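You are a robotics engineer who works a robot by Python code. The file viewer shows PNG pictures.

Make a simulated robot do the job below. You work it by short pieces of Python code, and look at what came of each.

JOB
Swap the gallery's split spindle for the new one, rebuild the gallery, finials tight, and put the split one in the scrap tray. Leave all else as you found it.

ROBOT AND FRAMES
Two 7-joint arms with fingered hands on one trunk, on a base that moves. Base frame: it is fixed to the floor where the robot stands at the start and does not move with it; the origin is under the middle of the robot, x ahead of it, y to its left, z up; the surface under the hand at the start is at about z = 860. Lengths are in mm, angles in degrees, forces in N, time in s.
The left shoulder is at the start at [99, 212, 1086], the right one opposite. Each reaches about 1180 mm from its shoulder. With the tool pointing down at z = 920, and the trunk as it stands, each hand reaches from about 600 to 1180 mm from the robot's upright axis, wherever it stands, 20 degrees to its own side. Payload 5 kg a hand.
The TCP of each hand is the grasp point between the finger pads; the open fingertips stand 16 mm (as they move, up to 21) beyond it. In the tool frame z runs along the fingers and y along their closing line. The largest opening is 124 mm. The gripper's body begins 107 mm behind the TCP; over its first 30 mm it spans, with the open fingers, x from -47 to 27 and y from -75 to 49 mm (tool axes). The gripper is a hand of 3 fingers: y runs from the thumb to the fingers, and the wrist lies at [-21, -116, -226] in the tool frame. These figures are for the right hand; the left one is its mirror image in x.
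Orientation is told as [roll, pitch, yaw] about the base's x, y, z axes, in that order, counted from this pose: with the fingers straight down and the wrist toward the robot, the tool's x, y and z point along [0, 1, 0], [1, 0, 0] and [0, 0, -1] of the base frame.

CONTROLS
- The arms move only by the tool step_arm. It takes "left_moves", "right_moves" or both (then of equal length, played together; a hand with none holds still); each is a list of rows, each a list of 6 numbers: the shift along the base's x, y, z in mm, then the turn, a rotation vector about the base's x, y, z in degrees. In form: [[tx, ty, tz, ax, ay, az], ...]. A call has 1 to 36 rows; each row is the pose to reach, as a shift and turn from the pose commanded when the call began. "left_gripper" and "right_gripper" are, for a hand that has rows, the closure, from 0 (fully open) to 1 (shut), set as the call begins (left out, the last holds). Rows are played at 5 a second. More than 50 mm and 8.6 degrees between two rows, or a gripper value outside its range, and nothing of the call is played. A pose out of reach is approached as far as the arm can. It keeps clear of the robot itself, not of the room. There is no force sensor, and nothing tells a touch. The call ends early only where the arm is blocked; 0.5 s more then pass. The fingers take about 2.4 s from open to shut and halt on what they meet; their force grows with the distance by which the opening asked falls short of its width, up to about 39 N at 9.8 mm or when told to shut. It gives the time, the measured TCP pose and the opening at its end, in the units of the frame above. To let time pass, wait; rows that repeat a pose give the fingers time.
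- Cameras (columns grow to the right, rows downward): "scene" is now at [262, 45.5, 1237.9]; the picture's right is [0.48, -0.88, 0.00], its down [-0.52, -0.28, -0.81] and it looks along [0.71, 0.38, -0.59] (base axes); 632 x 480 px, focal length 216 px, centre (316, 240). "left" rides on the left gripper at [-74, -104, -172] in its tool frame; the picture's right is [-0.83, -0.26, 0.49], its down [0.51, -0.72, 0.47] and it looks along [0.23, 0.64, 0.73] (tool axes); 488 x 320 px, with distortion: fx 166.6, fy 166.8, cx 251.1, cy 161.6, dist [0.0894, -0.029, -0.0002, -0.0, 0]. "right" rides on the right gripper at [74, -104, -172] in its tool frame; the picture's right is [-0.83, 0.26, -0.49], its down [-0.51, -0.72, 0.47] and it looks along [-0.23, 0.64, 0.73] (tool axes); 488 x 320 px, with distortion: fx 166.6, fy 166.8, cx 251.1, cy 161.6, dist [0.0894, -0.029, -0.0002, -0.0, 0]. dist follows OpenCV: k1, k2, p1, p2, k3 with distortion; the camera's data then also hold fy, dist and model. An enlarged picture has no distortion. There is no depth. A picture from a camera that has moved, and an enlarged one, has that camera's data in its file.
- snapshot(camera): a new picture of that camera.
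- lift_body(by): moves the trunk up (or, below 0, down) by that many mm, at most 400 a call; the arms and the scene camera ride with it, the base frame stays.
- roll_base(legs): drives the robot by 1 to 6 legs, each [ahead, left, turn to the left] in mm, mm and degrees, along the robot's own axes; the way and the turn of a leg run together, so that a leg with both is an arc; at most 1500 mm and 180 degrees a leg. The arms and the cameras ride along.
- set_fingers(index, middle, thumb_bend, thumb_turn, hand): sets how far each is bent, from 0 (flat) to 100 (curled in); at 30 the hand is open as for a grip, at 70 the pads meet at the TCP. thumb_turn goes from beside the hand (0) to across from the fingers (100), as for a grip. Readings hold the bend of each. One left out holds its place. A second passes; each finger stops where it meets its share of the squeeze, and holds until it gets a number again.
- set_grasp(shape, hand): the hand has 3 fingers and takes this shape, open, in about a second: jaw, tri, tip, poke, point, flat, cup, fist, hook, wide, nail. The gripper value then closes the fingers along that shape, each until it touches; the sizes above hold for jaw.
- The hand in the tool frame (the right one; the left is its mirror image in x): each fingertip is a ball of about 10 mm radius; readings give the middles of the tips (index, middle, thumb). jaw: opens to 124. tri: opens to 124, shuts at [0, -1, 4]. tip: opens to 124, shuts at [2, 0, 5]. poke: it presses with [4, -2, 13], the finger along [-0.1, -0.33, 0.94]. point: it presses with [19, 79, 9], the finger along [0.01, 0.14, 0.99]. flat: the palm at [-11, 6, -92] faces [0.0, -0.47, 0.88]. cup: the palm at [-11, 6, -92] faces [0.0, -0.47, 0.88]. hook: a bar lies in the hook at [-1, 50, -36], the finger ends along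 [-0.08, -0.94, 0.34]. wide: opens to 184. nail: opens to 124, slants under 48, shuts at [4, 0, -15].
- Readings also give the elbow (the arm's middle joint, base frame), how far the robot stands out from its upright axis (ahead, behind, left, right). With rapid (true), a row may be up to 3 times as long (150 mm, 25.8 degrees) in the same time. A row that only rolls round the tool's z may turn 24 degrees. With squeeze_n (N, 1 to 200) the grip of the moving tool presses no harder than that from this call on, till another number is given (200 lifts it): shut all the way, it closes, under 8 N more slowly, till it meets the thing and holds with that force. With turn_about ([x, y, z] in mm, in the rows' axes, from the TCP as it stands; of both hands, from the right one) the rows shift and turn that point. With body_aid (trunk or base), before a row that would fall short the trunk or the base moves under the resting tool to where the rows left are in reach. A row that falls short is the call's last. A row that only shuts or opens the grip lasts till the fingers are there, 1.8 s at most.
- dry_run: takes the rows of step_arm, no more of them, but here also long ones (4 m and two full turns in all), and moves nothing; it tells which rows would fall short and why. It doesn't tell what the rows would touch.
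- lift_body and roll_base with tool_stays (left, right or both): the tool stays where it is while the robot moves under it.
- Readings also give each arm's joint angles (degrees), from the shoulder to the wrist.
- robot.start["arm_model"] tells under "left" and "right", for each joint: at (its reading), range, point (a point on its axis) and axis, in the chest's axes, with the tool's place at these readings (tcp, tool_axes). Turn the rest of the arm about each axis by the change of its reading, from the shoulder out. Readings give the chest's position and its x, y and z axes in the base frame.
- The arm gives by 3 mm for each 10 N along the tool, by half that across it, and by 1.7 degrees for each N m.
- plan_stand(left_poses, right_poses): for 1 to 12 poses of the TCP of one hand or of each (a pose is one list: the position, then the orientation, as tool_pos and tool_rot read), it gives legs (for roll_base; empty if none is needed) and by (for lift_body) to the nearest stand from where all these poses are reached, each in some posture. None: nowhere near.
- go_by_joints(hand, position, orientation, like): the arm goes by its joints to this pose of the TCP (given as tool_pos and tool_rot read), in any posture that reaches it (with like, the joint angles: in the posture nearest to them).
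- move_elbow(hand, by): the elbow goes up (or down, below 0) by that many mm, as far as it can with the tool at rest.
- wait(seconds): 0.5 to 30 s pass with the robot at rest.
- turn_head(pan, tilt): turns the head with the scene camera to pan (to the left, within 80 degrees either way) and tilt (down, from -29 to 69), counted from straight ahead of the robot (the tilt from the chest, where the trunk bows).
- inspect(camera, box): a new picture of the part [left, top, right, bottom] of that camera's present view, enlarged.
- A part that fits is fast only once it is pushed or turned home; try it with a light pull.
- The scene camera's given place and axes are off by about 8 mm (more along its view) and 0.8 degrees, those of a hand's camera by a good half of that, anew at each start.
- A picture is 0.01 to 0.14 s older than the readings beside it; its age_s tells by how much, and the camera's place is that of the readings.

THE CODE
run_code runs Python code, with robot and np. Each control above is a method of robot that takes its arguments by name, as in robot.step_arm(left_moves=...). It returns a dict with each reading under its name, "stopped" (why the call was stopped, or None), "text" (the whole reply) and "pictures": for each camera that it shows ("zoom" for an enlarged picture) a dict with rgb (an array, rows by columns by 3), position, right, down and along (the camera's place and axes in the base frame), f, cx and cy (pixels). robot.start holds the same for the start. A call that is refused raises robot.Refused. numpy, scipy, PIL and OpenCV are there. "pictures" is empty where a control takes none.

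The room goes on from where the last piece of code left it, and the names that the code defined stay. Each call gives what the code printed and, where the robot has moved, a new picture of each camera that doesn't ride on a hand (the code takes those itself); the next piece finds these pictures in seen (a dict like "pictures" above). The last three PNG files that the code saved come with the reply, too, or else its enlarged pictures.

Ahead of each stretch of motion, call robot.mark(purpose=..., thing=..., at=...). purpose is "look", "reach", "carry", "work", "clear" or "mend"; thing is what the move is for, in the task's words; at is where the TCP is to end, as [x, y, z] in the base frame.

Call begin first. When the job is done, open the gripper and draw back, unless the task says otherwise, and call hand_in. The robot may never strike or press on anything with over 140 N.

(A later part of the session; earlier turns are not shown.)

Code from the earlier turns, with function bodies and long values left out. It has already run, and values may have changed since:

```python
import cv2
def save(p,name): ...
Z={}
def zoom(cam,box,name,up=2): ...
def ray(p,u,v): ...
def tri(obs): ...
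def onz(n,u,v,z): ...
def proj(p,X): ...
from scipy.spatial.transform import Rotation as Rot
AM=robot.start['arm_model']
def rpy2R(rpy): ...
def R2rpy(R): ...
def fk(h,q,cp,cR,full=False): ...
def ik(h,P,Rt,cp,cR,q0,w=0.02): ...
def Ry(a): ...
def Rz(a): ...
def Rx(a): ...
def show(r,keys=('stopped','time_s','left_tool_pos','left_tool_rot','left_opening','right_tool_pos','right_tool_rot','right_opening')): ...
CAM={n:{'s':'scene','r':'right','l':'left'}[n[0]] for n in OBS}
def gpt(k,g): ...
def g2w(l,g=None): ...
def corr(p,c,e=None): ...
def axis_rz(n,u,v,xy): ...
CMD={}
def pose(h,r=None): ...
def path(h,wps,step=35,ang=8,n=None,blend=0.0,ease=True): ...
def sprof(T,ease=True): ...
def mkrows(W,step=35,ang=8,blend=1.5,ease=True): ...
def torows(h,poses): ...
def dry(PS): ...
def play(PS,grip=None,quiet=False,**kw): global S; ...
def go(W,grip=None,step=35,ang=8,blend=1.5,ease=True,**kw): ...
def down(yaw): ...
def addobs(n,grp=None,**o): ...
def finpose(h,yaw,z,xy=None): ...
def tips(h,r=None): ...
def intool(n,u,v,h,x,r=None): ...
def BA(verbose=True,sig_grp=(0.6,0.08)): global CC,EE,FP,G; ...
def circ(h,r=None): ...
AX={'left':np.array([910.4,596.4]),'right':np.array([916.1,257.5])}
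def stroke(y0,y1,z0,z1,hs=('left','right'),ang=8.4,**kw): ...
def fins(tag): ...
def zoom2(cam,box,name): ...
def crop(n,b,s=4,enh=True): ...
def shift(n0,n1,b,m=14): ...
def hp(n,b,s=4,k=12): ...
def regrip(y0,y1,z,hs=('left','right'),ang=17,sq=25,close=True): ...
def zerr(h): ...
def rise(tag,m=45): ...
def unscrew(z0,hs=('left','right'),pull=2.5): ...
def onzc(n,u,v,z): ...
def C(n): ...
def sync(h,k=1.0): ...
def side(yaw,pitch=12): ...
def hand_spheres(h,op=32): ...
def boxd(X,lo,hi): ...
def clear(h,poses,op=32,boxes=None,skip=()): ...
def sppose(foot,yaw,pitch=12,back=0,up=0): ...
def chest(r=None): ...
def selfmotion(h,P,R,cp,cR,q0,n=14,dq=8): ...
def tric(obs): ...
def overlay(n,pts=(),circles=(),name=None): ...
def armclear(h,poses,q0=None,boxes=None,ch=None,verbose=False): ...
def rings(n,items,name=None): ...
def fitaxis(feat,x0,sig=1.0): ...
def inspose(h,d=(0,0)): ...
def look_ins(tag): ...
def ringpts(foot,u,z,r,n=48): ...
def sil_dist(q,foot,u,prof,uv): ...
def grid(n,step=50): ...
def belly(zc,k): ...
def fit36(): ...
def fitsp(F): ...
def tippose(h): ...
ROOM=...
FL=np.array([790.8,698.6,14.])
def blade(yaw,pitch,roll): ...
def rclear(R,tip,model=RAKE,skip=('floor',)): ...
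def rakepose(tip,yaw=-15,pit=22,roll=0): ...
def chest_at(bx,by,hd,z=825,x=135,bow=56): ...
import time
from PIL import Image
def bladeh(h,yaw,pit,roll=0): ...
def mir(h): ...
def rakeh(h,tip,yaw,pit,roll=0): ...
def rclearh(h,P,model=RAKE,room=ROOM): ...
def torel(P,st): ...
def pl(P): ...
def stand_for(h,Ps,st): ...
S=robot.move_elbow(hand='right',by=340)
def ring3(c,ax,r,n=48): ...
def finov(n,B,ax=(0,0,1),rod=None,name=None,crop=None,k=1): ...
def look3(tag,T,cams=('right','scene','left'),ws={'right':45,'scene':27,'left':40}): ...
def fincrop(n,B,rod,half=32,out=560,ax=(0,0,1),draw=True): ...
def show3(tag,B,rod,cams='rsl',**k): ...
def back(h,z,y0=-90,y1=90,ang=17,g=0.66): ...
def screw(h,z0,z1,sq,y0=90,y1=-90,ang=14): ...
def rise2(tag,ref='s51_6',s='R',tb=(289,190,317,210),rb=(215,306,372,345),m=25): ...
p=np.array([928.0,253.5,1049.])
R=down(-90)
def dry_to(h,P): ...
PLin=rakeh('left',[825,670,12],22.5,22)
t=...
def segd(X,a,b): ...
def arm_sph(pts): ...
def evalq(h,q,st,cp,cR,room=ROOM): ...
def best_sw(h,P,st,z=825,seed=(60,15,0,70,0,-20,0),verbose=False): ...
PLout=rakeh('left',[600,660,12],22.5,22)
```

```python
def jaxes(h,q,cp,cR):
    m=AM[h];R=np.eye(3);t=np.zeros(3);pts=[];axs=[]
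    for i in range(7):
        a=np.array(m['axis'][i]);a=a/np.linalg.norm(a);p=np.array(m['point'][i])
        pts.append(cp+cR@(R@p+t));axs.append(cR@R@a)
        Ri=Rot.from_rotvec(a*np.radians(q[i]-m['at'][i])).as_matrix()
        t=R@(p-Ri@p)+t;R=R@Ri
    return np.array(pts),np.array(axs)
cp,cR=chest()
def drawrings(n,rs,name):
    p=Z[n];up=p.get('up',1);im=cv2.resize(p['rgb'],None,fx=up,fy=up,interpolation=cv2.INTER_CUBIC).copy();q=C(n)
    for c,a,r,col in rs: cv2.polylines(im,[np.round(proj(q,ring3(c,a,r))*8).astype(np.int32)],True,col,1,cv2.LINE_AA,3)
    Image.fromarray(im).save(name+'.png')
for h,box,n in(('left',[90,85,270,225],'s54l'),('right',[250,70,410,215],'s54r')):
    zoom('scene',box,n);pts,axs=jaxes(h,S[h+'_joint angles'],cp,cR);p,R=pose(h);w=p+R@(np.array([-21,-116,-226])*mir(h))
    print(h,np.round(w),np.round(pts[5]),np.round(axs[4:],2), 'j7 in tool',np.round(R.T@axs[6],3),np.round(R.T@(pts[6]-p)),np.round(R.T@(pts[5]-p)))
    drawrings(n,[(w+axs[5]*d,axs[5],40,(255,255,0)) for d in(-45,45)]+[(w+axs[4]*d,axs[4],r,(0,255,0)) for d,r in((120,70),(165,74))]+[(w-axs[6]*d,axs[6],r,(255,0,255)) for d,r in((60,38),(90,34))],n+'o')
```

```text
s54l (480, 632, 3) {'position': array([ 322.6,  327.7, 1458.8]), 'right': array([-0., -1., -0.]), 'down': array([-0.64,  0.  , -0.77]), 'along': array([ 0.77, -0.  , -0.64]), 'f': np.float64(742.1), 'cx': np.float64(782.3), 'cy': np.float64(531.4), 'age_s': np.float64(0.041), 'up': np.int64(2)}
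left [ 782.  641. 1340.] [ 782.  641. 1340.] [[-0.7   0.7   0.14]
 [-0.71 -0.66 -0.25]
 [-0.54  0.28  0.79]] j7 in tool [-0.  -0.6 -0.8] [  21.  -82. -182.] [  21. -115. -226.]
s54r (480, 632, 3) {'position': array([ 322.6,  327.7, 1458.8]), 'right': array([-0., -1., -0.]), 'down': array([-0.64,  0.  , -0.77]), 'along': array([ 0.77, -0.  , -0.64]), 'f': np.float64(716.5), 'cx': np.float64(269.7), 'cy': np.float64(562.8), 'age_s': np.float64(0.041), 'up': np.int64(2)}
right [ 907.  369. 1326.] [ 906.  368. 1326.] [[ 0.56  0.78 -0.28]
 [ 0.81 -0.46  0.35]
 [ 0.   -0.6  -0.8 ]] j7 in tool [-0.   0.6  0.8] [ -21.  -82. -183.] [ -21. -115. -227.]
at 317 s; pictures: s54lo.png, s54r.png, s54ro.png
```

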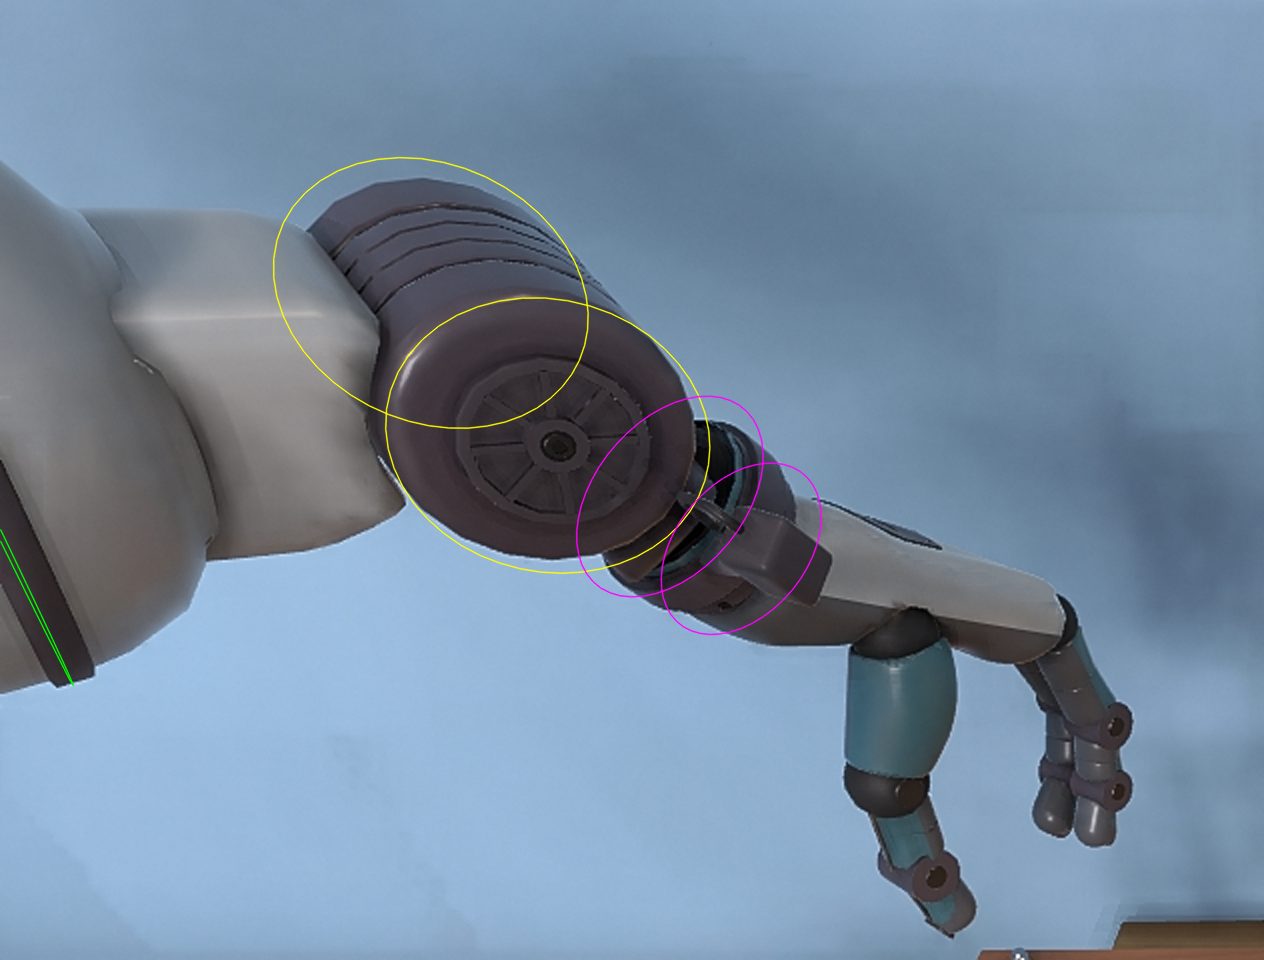

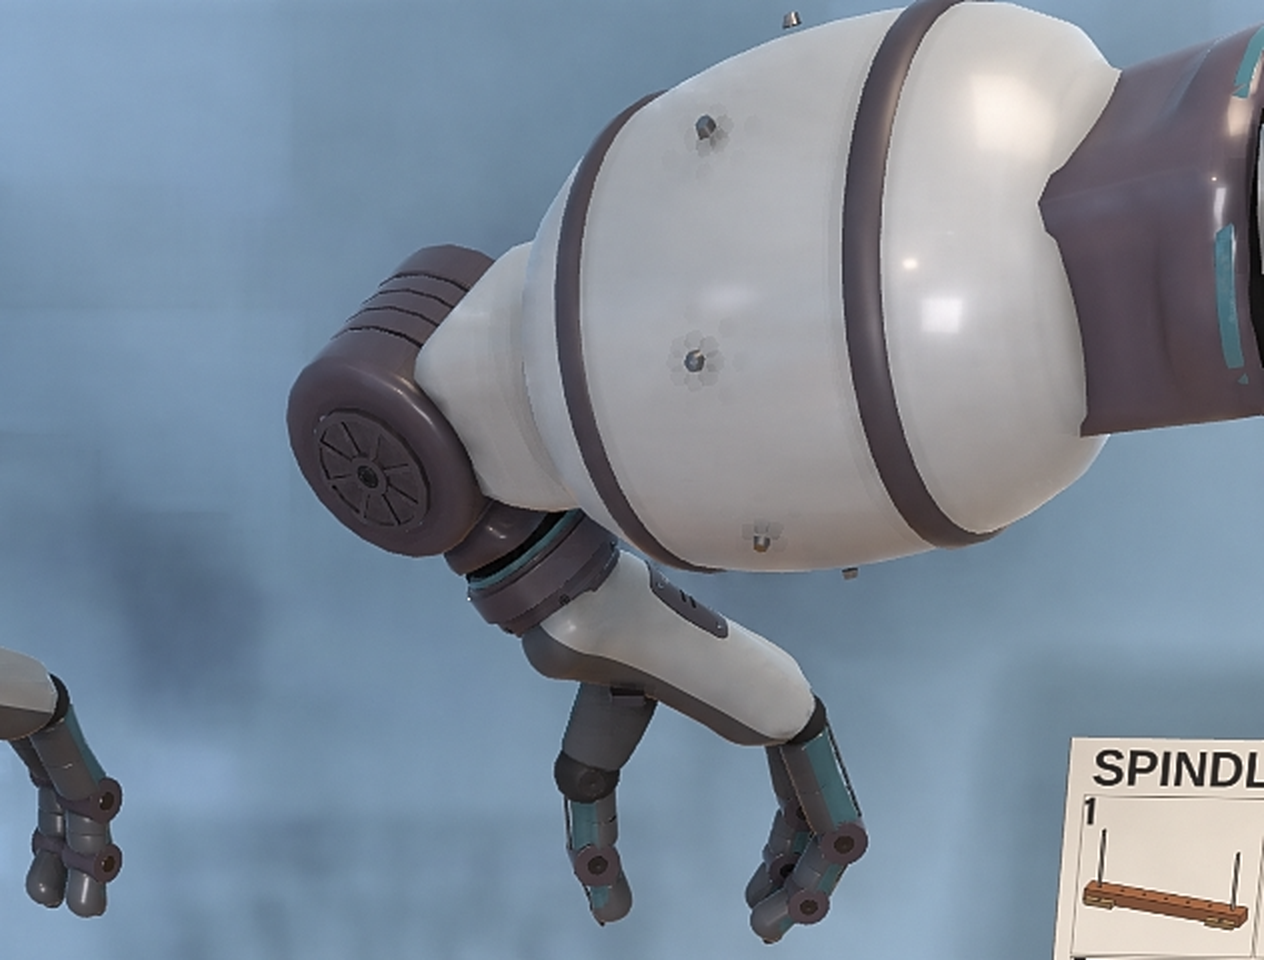

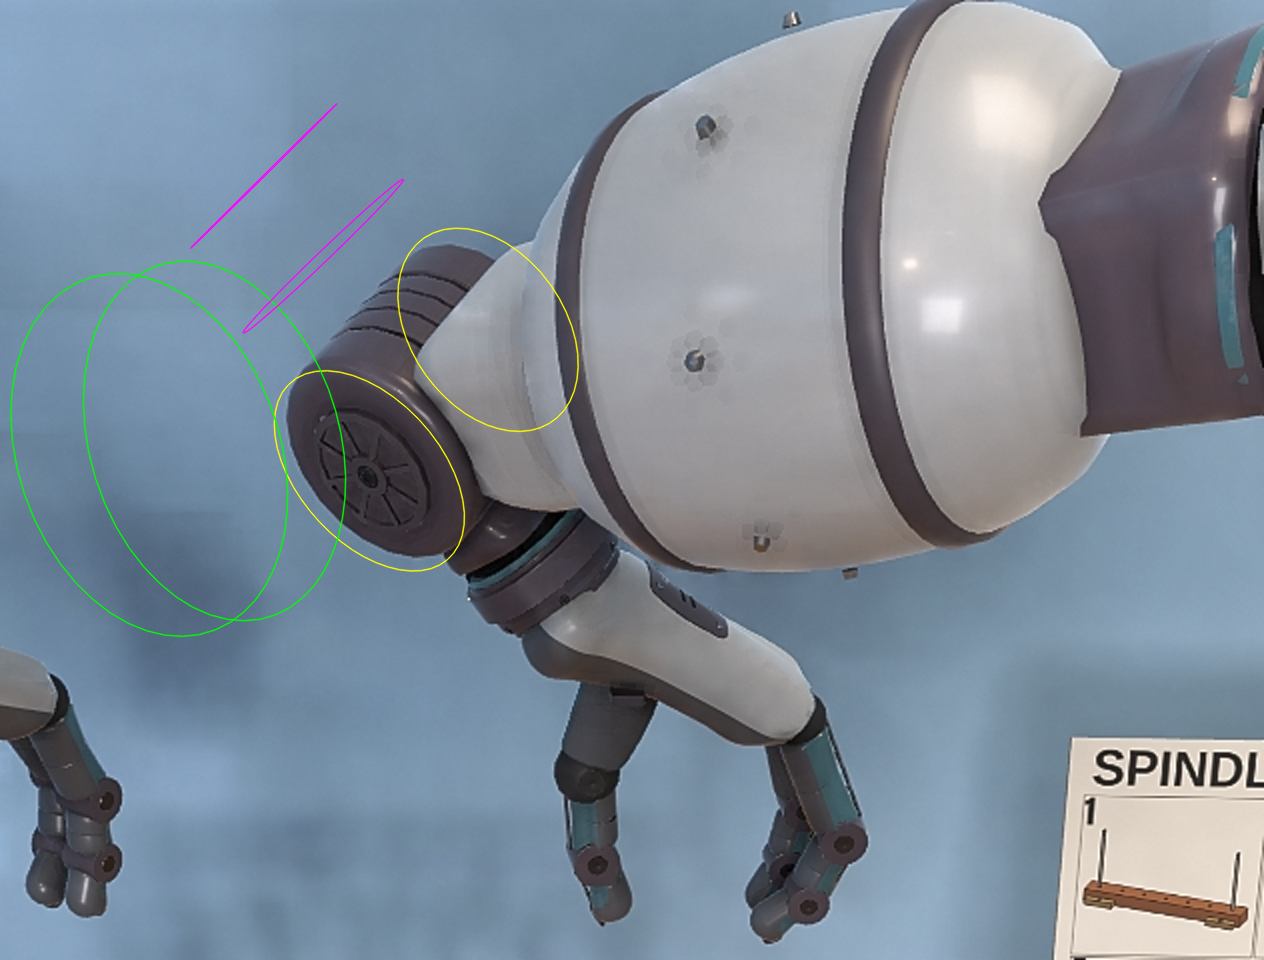

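```python
print([k for k in Z if k[0] in 'ml' and not k[1:3].isdigit() or k.startswith(('l15','s15','sofa'))])
q=C('l15');print(q['position'])
for u,v in((455,583),(400,600),(350,613),(490,607),(520,638),(345,630)):
    print((u,v),[np.round(onzc('l15',u,v,z)[:2]) for z in(900,800,700,500,0)])
print('finial',np.round(onzc('l15b',480,308,14),1),np.round(onzc('l15b',497,380,11),1),np.round(onzc('l15b',430,325,11),1))
for n in('s15b',):
    print(C(n)['position'])
    for nm,u,v in(('foot L',817,819),('foot R',859,818),('sofa floor',680,950),('sofa floor2',725,725)): print(nm,np.round(onzc(n,u,v,0)))
    for nm,u,v in(('shelf top',1000,772),('shelf bot',1000,780),('up top',1000,616),('up bot',1000,628)):
        o,d=ray(C(n),u,v);print(nm,[np.round(o+d*(x-o[0])/d[0]) for x in(626,634,646,668)])
im=Image.open('s15b.png').crop((660,560,1000,860)).resize((1360,1200),Image.LANCZOS);im.save('a.png')
```

```text
['lh', 'sofa', 'l15', 'l15b', 's15', 's15b']
[ 884.74  779.29 1281.7 ]
(455, 583) [array([835., 764.]), array([821., 760.]), array([808., 756.]), array([782., 748.]), array([716., 728.])]
(400, 600) [array([834., 779.]), array([821., 779.]), array([808., 779.]), array([782., 779.]), array([716., 779.])]
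(350, 613) [array([835., 793.]), array([822., 797.]), array([808., 800.]), array([782., 807.]), array([717., 825.])]
(490, 607) [array([828., 760.]), array([814., 754.]), array([799., 749.]), array([769., 739.]), array([695., 713.])]
(520, 638) [array([821., 758.]), array([805., 752.]), array([788., 746.]), array([755., 735.]), array([672., 706.])]
(345, 630) [array([832., 797.]), array([818., 801.]), array([804., 806.]), array([776., 815.]), array([707., 837.])]
finial [788.8 700.6  14. ] [768.9 709.6  11. ] [788.3 718.8  11. ]
[ 317.56  325.91 1463.88]
foot L [627. 636.   0.]
foot R [628. 600.   0.]
sofa floor [541. 730.   0.]
sofa floor2 [695. 733.   0.]
shelf top [array([626., 466., 150.]), array([634., 469., 116.]), array([646., 475.,  65.]), array([668., 485., -29.])]
shelf bot [array([626., 468., 128.]), array([634., 471.,  93.]), array([646., 477.,  41.]), array([668., 487., -54.])]
up top [array([626., 438., 493.]), array([634., 441., 468.]), array([646., 445., 430.]), array([668., 453., 361.])]
up bot [array([626., 439., 472.]), array([634., 442., 446.]), array([646., 447., 408.]), array([668., 455., 337.])]
at 317 s; pictures: a.png
```

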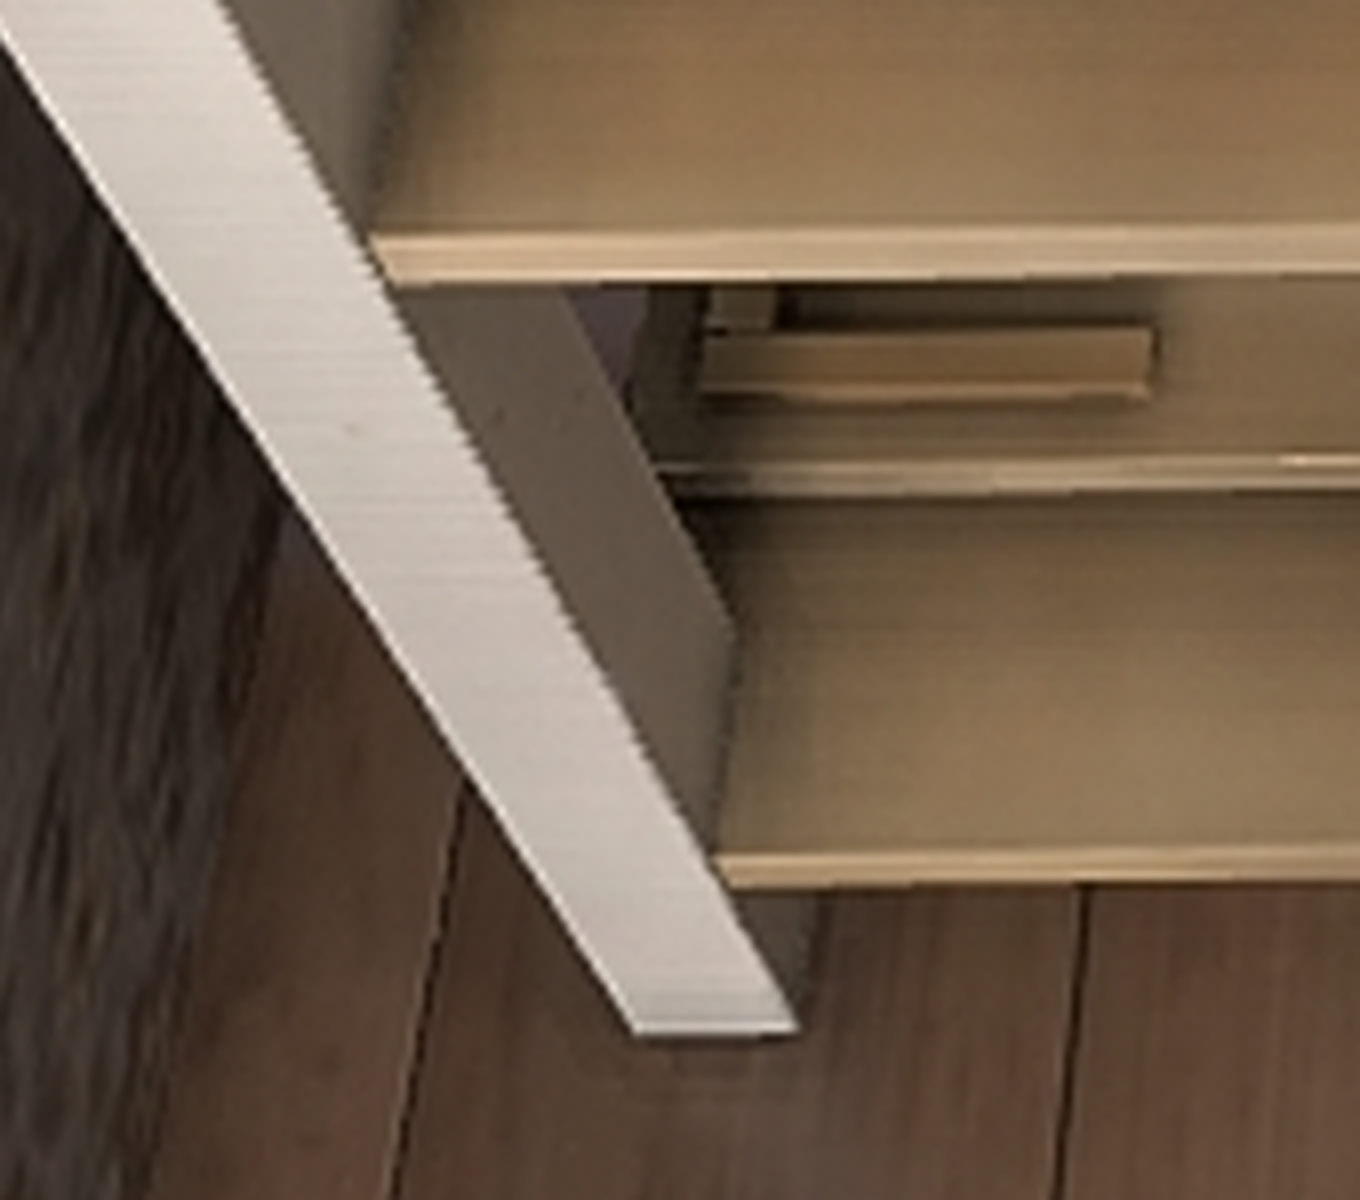

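```python
zoom('scene',[60,270,280,440],'s55')
zoom('scene',[0,280,200,480],'s55b')
q=robot.snapshot(camera='left')['pictures']['left'];Image.fromarray(q['rgb']).resize((976,640),Image.LANCZOS).save('a.png')
```

```text
s55 (480, 632, 3) {'position': array([ 322.6,  327.7, 1458.8]), 'right': array([-0., -1., -0.]), 'down': array([-0.64,  0.  , -0.77]), 'along': array([ 0.77, -0.  , -0.64]), 'f': np.float64(611.1), 'cx': np.float64(728.2), 'cy': np.float64(-84.7), 'age_s': np.float64(0.041), 'up': np.int64(2)}
s55b (480, 632, 3) {'position': array([ 322.6,  327.7, 1458.8]), 'right': array([-0., -1., -0.]), 'down': array([-0.64,  0.  , -0.77]), 'along': array([ 0.77, -0.  , -0.64]), 'f': np.float64(519.5), 'cx': np.float64(758.4), 'cy': np.float64(-96.0), 'age_s': np.float64(0.041), 'up': np.int64(2)}
at 317 s; pictures: s55.png, s55b.png, a.png
```

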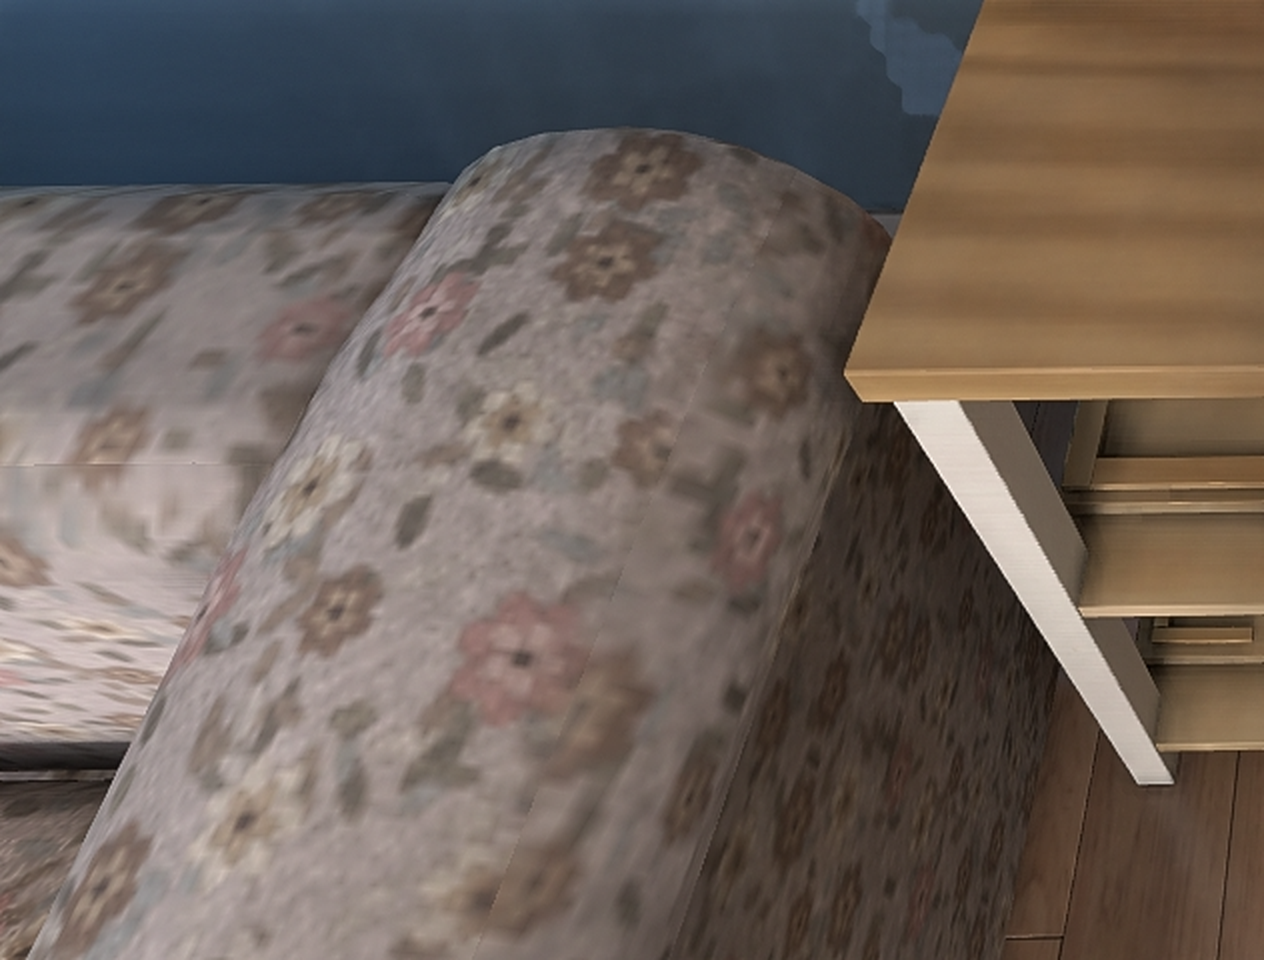

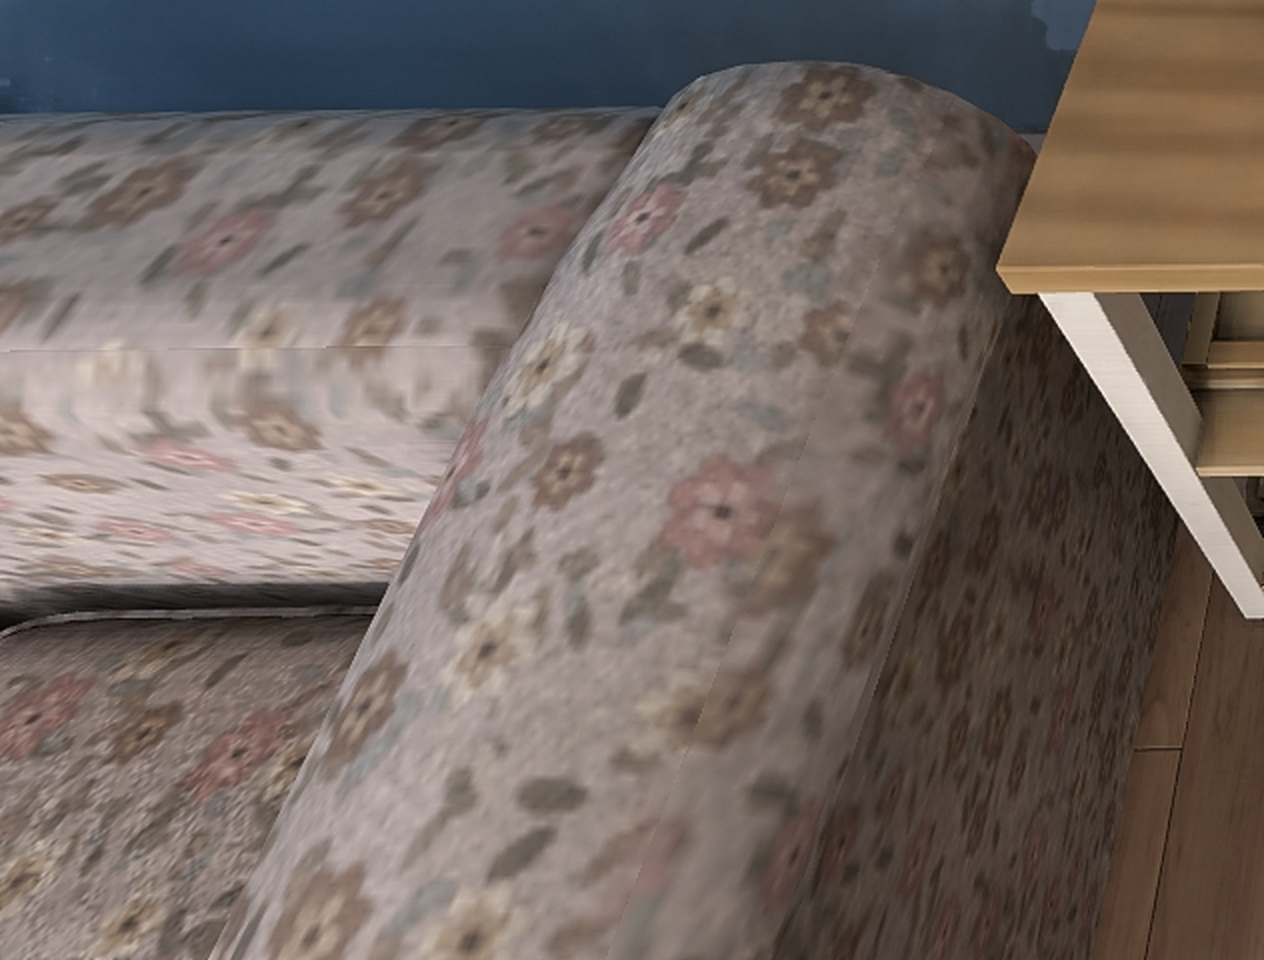

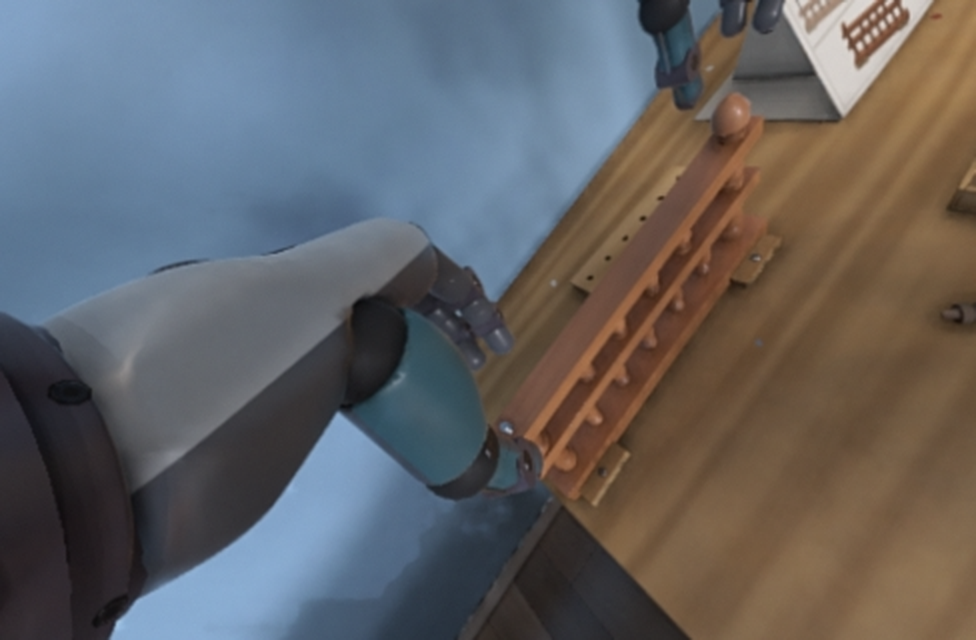

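```python
print([k for k in Z if not k[1:3].isdigit() or k[1:3] in('14','15')])
im5=np.array(Image.open('m5.png'))
for k,p in Z.items():
    if p['rgb'].shape[:2]==(321,488):
        d=np.abs(cv2.resize(im5,(488,321),interpolation=cv2.INTER_AREA).astype(int)-p['rgb']).mean()
        if d<8: print('m5 is',k,d,p['position'],p.get('up'))
for u,v in((630,128),(500,147),(860,205),(200,183)): print((u,v),[np.round(onzc('s55',u,v,z)[:2]) for z in(950,900,850,800,750)])
```

```text
['s0L', 's0R', 'r0b', 'sheet2', 'lh', 'rh', 'sofa', 's1L', 's1R', 'r2b', 's3L', 's3R', 's4L', 's4R', 's4L2', 's5aL', 's5aR', 's5bL', 's5bR', 's6L', 's6R', 's7L', 's7R', 's8L', 's8R', 's9L', 's9R', 's14aL', 's14aR', 's14L', 's14R', 'l15', 'l15b', 's15', 's15b']
m5 is m5 0.22368409853088878 [ 835.1  158.1 1234.4] 2
(630, 128) [array([694., 747.]), array([730., 787.]), array([767., 828.]), array([803., 869.]), array([840., 910.])]
(500, 147) [array([682., 806.]), array([717., 852.]), array([753., 899.]), array([788., 946.]), array([824., 992.])]
(860, 205) [array([649., 613.]), array([682., 641.]), array([714., 669.]), array([746., 697.]), array([779., 725.])]
(200, 183) [array([661., 939.]), array([694., 999.]), array([ 727., 1059.]), array([ 761., 1118.]), array([ 794., 1178.])]
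at 317 s; pictures: none, as the robot has not moved
```

```python
CAM['m5']='right'
for nm,a,b in(('last',(645,168),(732,215)),('second',(605,262),(682,187)),('cream',(512,420),(612,137)),('pink',(520,658),(515,125)),('brown side',(780,372),(612,247)),('pink side',(755,537),(543,230))):
    print(nm,*[np.round(x,1) for x in tric([('s55',*a),('m5',*b)])])
# rear silhouette in m5
for u,v in((757,205),(748,260),(735,320),(925,55),(870,180),(820,265),(755,352)): 
    o,d=ray(C('m5'),u,v);print((u,v),[np.round(o+d*(z-o[2])/d[2])[:2] for z in(900,800,700,400,0)])
```

```text
last [692.1 751.9 919.3] [1.2 1.2]
second [638.8 744.8 916.2] [0.2 0.2]
cream [561.9 744.7 915.3] [1. 1.]
pink [482.7 713.5 879.4] [1.2 1.2]
brown side [614.  670.1 857.2] [1.2 1.2]
pink side [547.2 663.5 830.2] [1.8 1.8]
(757, 205) [array([693., 845.]), array([ 650., 1049.]), array([ 608., 1253.]), array([ 480., 1864.]), array([ 310., 2680.])]
(748, 260) [array([729., 733.]), array([697., 903.]), array([ 666., 1074.]), array([ 570., 1585.]), array([ 443., 2267.])]
(735, 320) [array([759., 629.]), array([736., 769.]), array([713., 909.]), array([ 645., 1329.]), array([ 553., 1888.])]
(925, 55) [array([ 685., 2093.]), array([ 640., 2666.]), array([ 596., 3239.]), array([ 461., 4957.]), array([ 282., 7249.])]
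(870, 180) [array([ 775., 1142.]), array([ 757., 1433.]), array([ 739., 1725.]), array([ 684., 2599.]), array([ 611., 3765.])]
(820, 265) [array([792., 821.]), array([ 778., 1017.]), array([ 765., 1214.]), array([ 725., 1804.]), array([ 672., 2590.])]
(755, 352) [array([792., 605.]), array([779., 738.]), array([765., 871.]), array([ 726., 1269.]), array([ 673., 1800.])]
at 317 s; pictures: none, as the robot has not moved
```

```python
def onp(n,u,v,ax,val):
    o,d=ray(C(n),u,v);return np.round(o+d*(val-o[ax])/d[ax],1)
f=lambda u,v:(u/4+660,v/4+560)
print('foot',onzc('s15b',*f(637,1037),0),onzc('s15b',*f(800,1033),0))
for nm,u,v in(('low bot',733,886),('low top',714,858),('low rear',735,630),('up bot',392,286),('up top',370,236)):
    print(nm,onp('s15b',*f(u,v),1,600),onp('s15b',*f(u,v),1,598))
for nm,u,v in(('jig front bot',1000,492),('jig front top',1000,462),('jig fence top',900,335),('fence front top',900,385),('fence front bot',900,402),('jig left',660,470)):
    print(nm,[onp('s15b',*f(u,v),2,z) for z in(138,150,165)])
print(Z['sofa']['position'])
im=Image.open('sofa.png').crop((640,400,960,700)).resize((1280,1200),Image.LANCZOS);im.save('a.png')
im=Image.open('l15.png').crop((200,0,760,642)).resize((1120,1284),Image.LANCZOS);im.save('b.png')
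```

```text
foot [626.98 634.09   0.  ] [627.85 599.11   0.  ]
low bot [632.4 600.   92.6] [630.1 598.  102.6]
low top [631.6 600.  116.2] [629.3 598.  126.1]
low rear [666.5 600.  131.7] [663.9 598.  141.4]
up bot [630.7 600.  447.9] [628.4 598.  455.3]
up top [631.8 600.  467.3] [629.5 598.  474.6]
jig front bot [array([689.2, 548.2, 138. ]), array([685.9, 546.2, 150. ]), array([681.7, 543.7, 165. ])]
jig front top [array([694.6, 549.1, 138. ]), array([691.2, 547. , 150. ]), array([686.9, 544.5, 165. ])]
jig fence top [array([717.6, 573.8, 138. ]), array([714. , 571.6, 150. ]), array([709.5, 568.8, 165. ])]
fence front top [array([708.4, 572.3, 138. ]), array([704.9, 570. , 150. ]), array([700.5, 567.2, 165. ])]
fence front bot [array([705.3, 571.7, 138. ]), array([701.8, 569.5, 150. ]), array([697.4, 566.7, 165. ])]
jig left [array([692.8, 619.7, 138. ]), array([689.4, 617. , 150. ]), array([685.2, 613.7, 165. ])]
[ 262.    45.5 1237.9]
at 317 s; pictures: a.png, b.png
```

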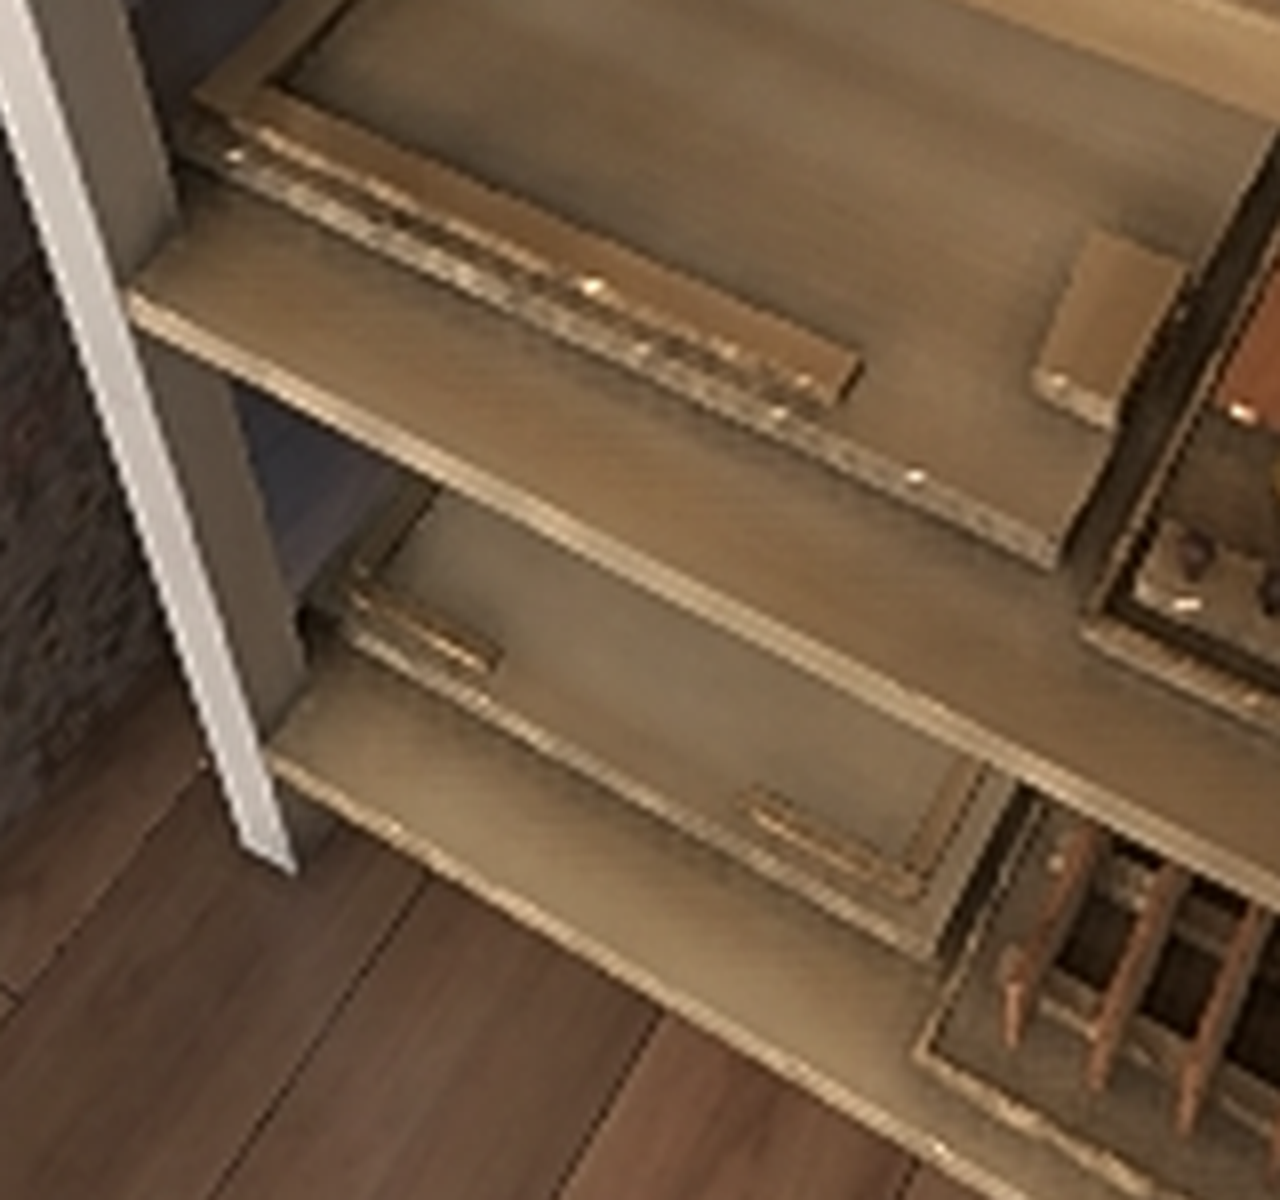

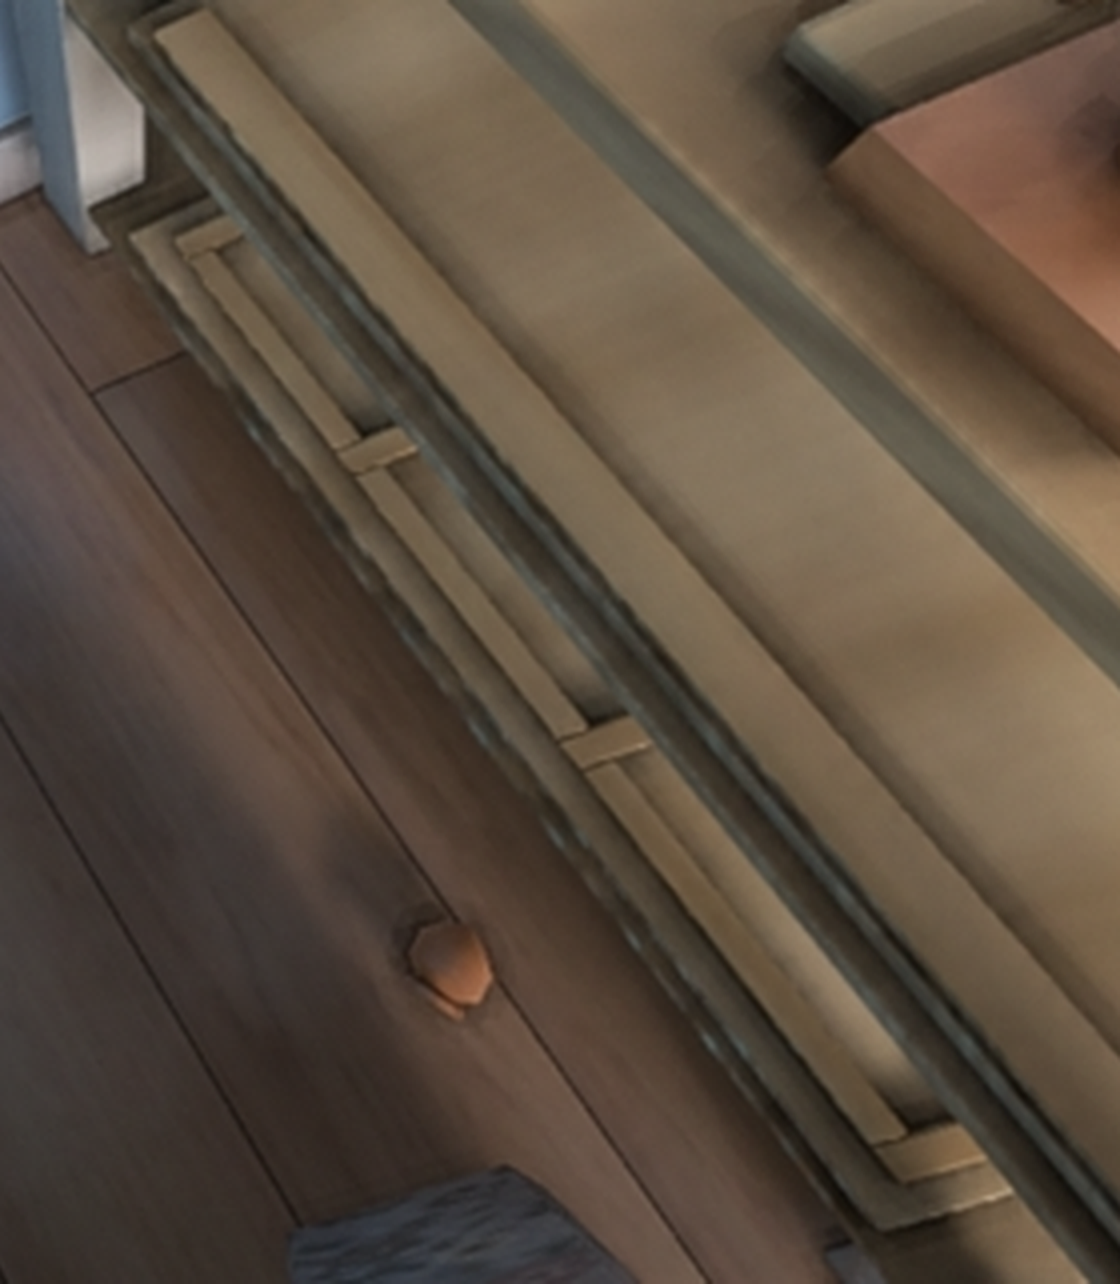

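```python
ROOM2={'leg':([626,597,0],[667,636,830]),'shelf1':([629,-900,100],[1180,634,127]),'jig':([688,360,126],[1135,630,162]),'tray1':([685,-400,126],[1135,365,205]),
 'shelf2':([629,-900,450],[1180,634,474]),'stuff2':([685,-900,474],[1135,630,570]),'top':([610,-900,828],[1192,640,860]),'sofa':([-320,646,0],[733,2800,920]),'wall':([1192,-2000,0],[1400,3000,2500]),'floor':([-3000,-3000,-100],[3000,3000,0])}
def mkboxes(room): 
    return list(room),np.array([room[k][0] for k in room],float),np.array([room[k][1] for k in room],float)
BN,BLO,BHI=mkboxes(ROOM2)
def bdist(X,lo=None,hi=None):
    lo=BLO if lo is None else lo;hi=BHI if hi is None else hi
    d=np.maximum(lo[None]-X[:,None],X[:,None]-hi[None]);return np.linalg.norm(np.maximum(d,0),axis=2)+np.minimum(d.max(2),0)
def rodr(a,t):
    K=np.array([[0,-a[2],a[1]],[a[2],0,-a[0]],[-a[1],a[0],0]]);return np.eye(3)+np.sin(t)*K+(1-np.cos(t))*K@K
AMN={h:dict(ax=np.array(AM[h]['axis'])/np.linalg.norm(AM[h]['axis'],axis=1)[:,None],pt=np.array(AM[h]['point']),at=np.array(AM[h]['at']),tcp=np.array(AM[h]['tcp']),T=np.array(AM[h]['tool_axes']).T,rg=np.array(AM[h]['range'])) for h in('left','right')}
def fk2(h,q,cp,cR):
    m=AMN[h];R=cR.copy();t=cp.copy();pts=np.zeros((7,3));axs=np.zeros((7,3));dq=np.radians(np.asarray(q)-m['at'])
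    for i in range(7):
        p=m['pt'][i];pts[i]=R@p+t;axs[i]=R@m['ax'][i];Ri=rodr(m['ax'][i],dq[i]);t=R@(p-Ri@p)+t;R=R@Ri
    return R@m['tcp']+t,R@m['T'],pts,axs
def ik2(h,P,Rt,cp,cR,q,it=30):
    q=np.array(q,float);rg=AMN[h]['rg']
    for k in range(it):
        p,R,pts,axs=fk2(h,q,cp,cR);E=Rt@R.T;w=np.array([E[2,1]-E[1,2],E[0,2]-E[2,0],E[1,0]-E[0,1]])/2
        s=np.linalg.norm(w);ang=np.arctan2(s,(np.trace(E)-1)/2);w=w*(ang/s if s>1e-9 else 1)
        e=np.r_[P-p,w*230]
        if np.linalg.norm(e)<0.05: break
        J=np.vstack([np.cross(axs,p-pts).T,axs.T*230]);n=np.linalg.norm(e);e=e*min(1,60/n)
        act=np.ones(7,bool)
        for _ in range(3):
            Ja=J*act;dq=np.degrees(Ja.T@np.linalg.solve(Ja@Ja.T+25*np.eye(6),e));bad=((q+dq<rg[:,0])|(q+dq>rg[:,1]))&act
            if not bad.any(): break
            act&=~bad
        q=np.clip(q+dq,rg[:,0],rg[:,1])
    return q,np.linalg.norm(e)
_HS={}
def body_sph(h,q,cp,cR,op=44):
    P,R,pts,axs=fk2(h,q,cp,cR);el,wr,sh=pts[3],pts[5],pts[1]
    if (h,op) not in _HS:
        s=[x for x in hand_spheres(h,op) if x[0]!='wrist'];_HS[h,op]=([x[0] for x in s],np.array([x[1] for x in s]),np.array([x[2] for x in s],float))
    n,c,r=_HS[h,op];X=P+c@R.T
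    u=axs[4]*np.sign(axs[4]@(el-wr));f0=pts[4]
    A=[('wr+',wr+axs[5]*16,41),('wr-',wr-axs[5]*16,41),('neck',wr+u*55,42),('bulb1',wr+u*115,68),('bulb2',wr+u*165,75),('bulb3',wr+u*205,64),('fa',wr+u*270,48),('fa2',wr+(el-wr)*.78,52),('elb',el,82)]+[('ua%.2f'%t,el+(sh-el)*t,80) for t in(.25,.5,.75,1)]
    return n+[a[0] for a in A],np.vstack([X,[a[1] for a in A]]),np.r_[r,[a[2] for a in A]],pts
LEG=[(-197,110,596),(212,135,465),(0,130,90)]
def segdv(X,a,b):
    t=np.clip((X-a)@(b-a)/((b-a)@(b-a)),0,1);return np.linalg.norm(X-a-t[:,None]*(b-a),axis=1)
def evalb(h,q,st,cp,cR,op=44,detail=False):
    n,X,r,pts=body_sph(h,q,cp,cR,op);D=bdist(X)-r[:,None];D[:5,BN.index('floor')]=999;D[[n.index('thbI')],BN.index('floor')]=999
    B=np.array([st[0],st[1],0.]);Rb=Rz(st[2]);s=np.array([1,1 if h=='left' else -1,1]);hip,knee,ank=[B+Rb@(np.array(v,float)*s) for v in LEG]
    ds=np.minimum(segdv(X,hip,knee)-90,segdv(X,knee,ank)-70)-r
    if not detail: return min(D.min(),ds.min())
    o={b:(round(D[:,j].min()),n[D[:,j].argmin()]) for j,b in enumerate(BN) if D[:,j].min()<70};o['self']=(round(ds.min()),n[ds.argmin()]);return o
def trunk_clear(st,cp,cR):
    B=np.array([st[0],st[1],0.]);Rb=Rz(st[2])
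    X=np.array([cp+cR@np.array([-10,0,219.]),cp+cR@np.array([20,212,0.]),cp+cR@np.array([20,-212,0.])]+[B+Rb@np.array(v,float) for v in((212,135,465),(212,-135,465),(-197,110,596),(-197,-110,596))])
    return (bdist(X)[:,:-1]-np.array([130,90,90,85,85,150,150])[:,None]).min()
def grasp_pose(yaw,tx,ty,F=FL,z=19.5):
    R=down(yaw)@Rx(tx)@Ry(ty);return np.r_[F[:2],z-4.5]-R@np.array([-3,0,4.5]),R
p,R=grasp_pose(90,10,0);print(p,p+R@np.array([-21,-116,-226]));p,R=grasp_pose(90,0,15);print(p,p+R@np.array([-21,-116,-226]))
from scipy.optimize import differential_evolution,minimize
def cost_end(x,h='right',detail=False):
    st=x[:3];cp,cR=chest_at(*st);P,R=grasp_pose(*x[3:6]);q,e=ik2(h,P,R,cp,cR,x[6:13]);rg=AMN[h]['rg']
    c=evalb(h,q,st,cp,cR);tc=trunk_clear(st,cp,cR);lim=np.minimum(q-rg[:,0],rg[:,1]-q).min()
    if detail: return np.round(q),round(e,1),evalb(h,q,st,cp,cR,detail=True),round(tc),np.round(fk2(h,q,cp,cR)[2][[1,3,5]])
    return -min(c,tc-20,lim*4)+3*e
t0=time.time()
res=differential_evolution(cost_end,[(0,330),(-200,250),(30,120),(60,140),(-12,12),(-25,25),(0,130),(-20,70),(-90,90),(30,110),(-160,160),(-110,110),(-170,170)],seed=1,maxiter=45,popsize=8,tol=0,polish=False)
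print(time.time()-t0,res.fun,np.round(res.x[:6]),cost_end(res.x,detail=True))
```

```text
[787.8  699.38  19.43] [808.8  624.39 262.14]
[789.07 698.6   20.12] [867.84 582.6  232.99]
46.58793830871582 -20.512464767615576 [207.  85. 110. 112.   9.   8.] (array([  53.,   22.,   63.,   60., -137.,   77.,  108.]), np.float64(0.0), {'leg': (30, 'bulb2'), 'shelf1': (21, 'thbM'), 'jig': (21, 'heel'), 'shelf2': (25, 'elb'), 'sofa': (21, 'idxP'), 'floor': (37, 'midP'), 'self': (41, 'ua0.50')}, 129, array([[355., 295., 808.],
       [553., 358., 376.],
       [868., 645., 255.]]))
at 317 s; pictures: none, as the robot has not moved
```

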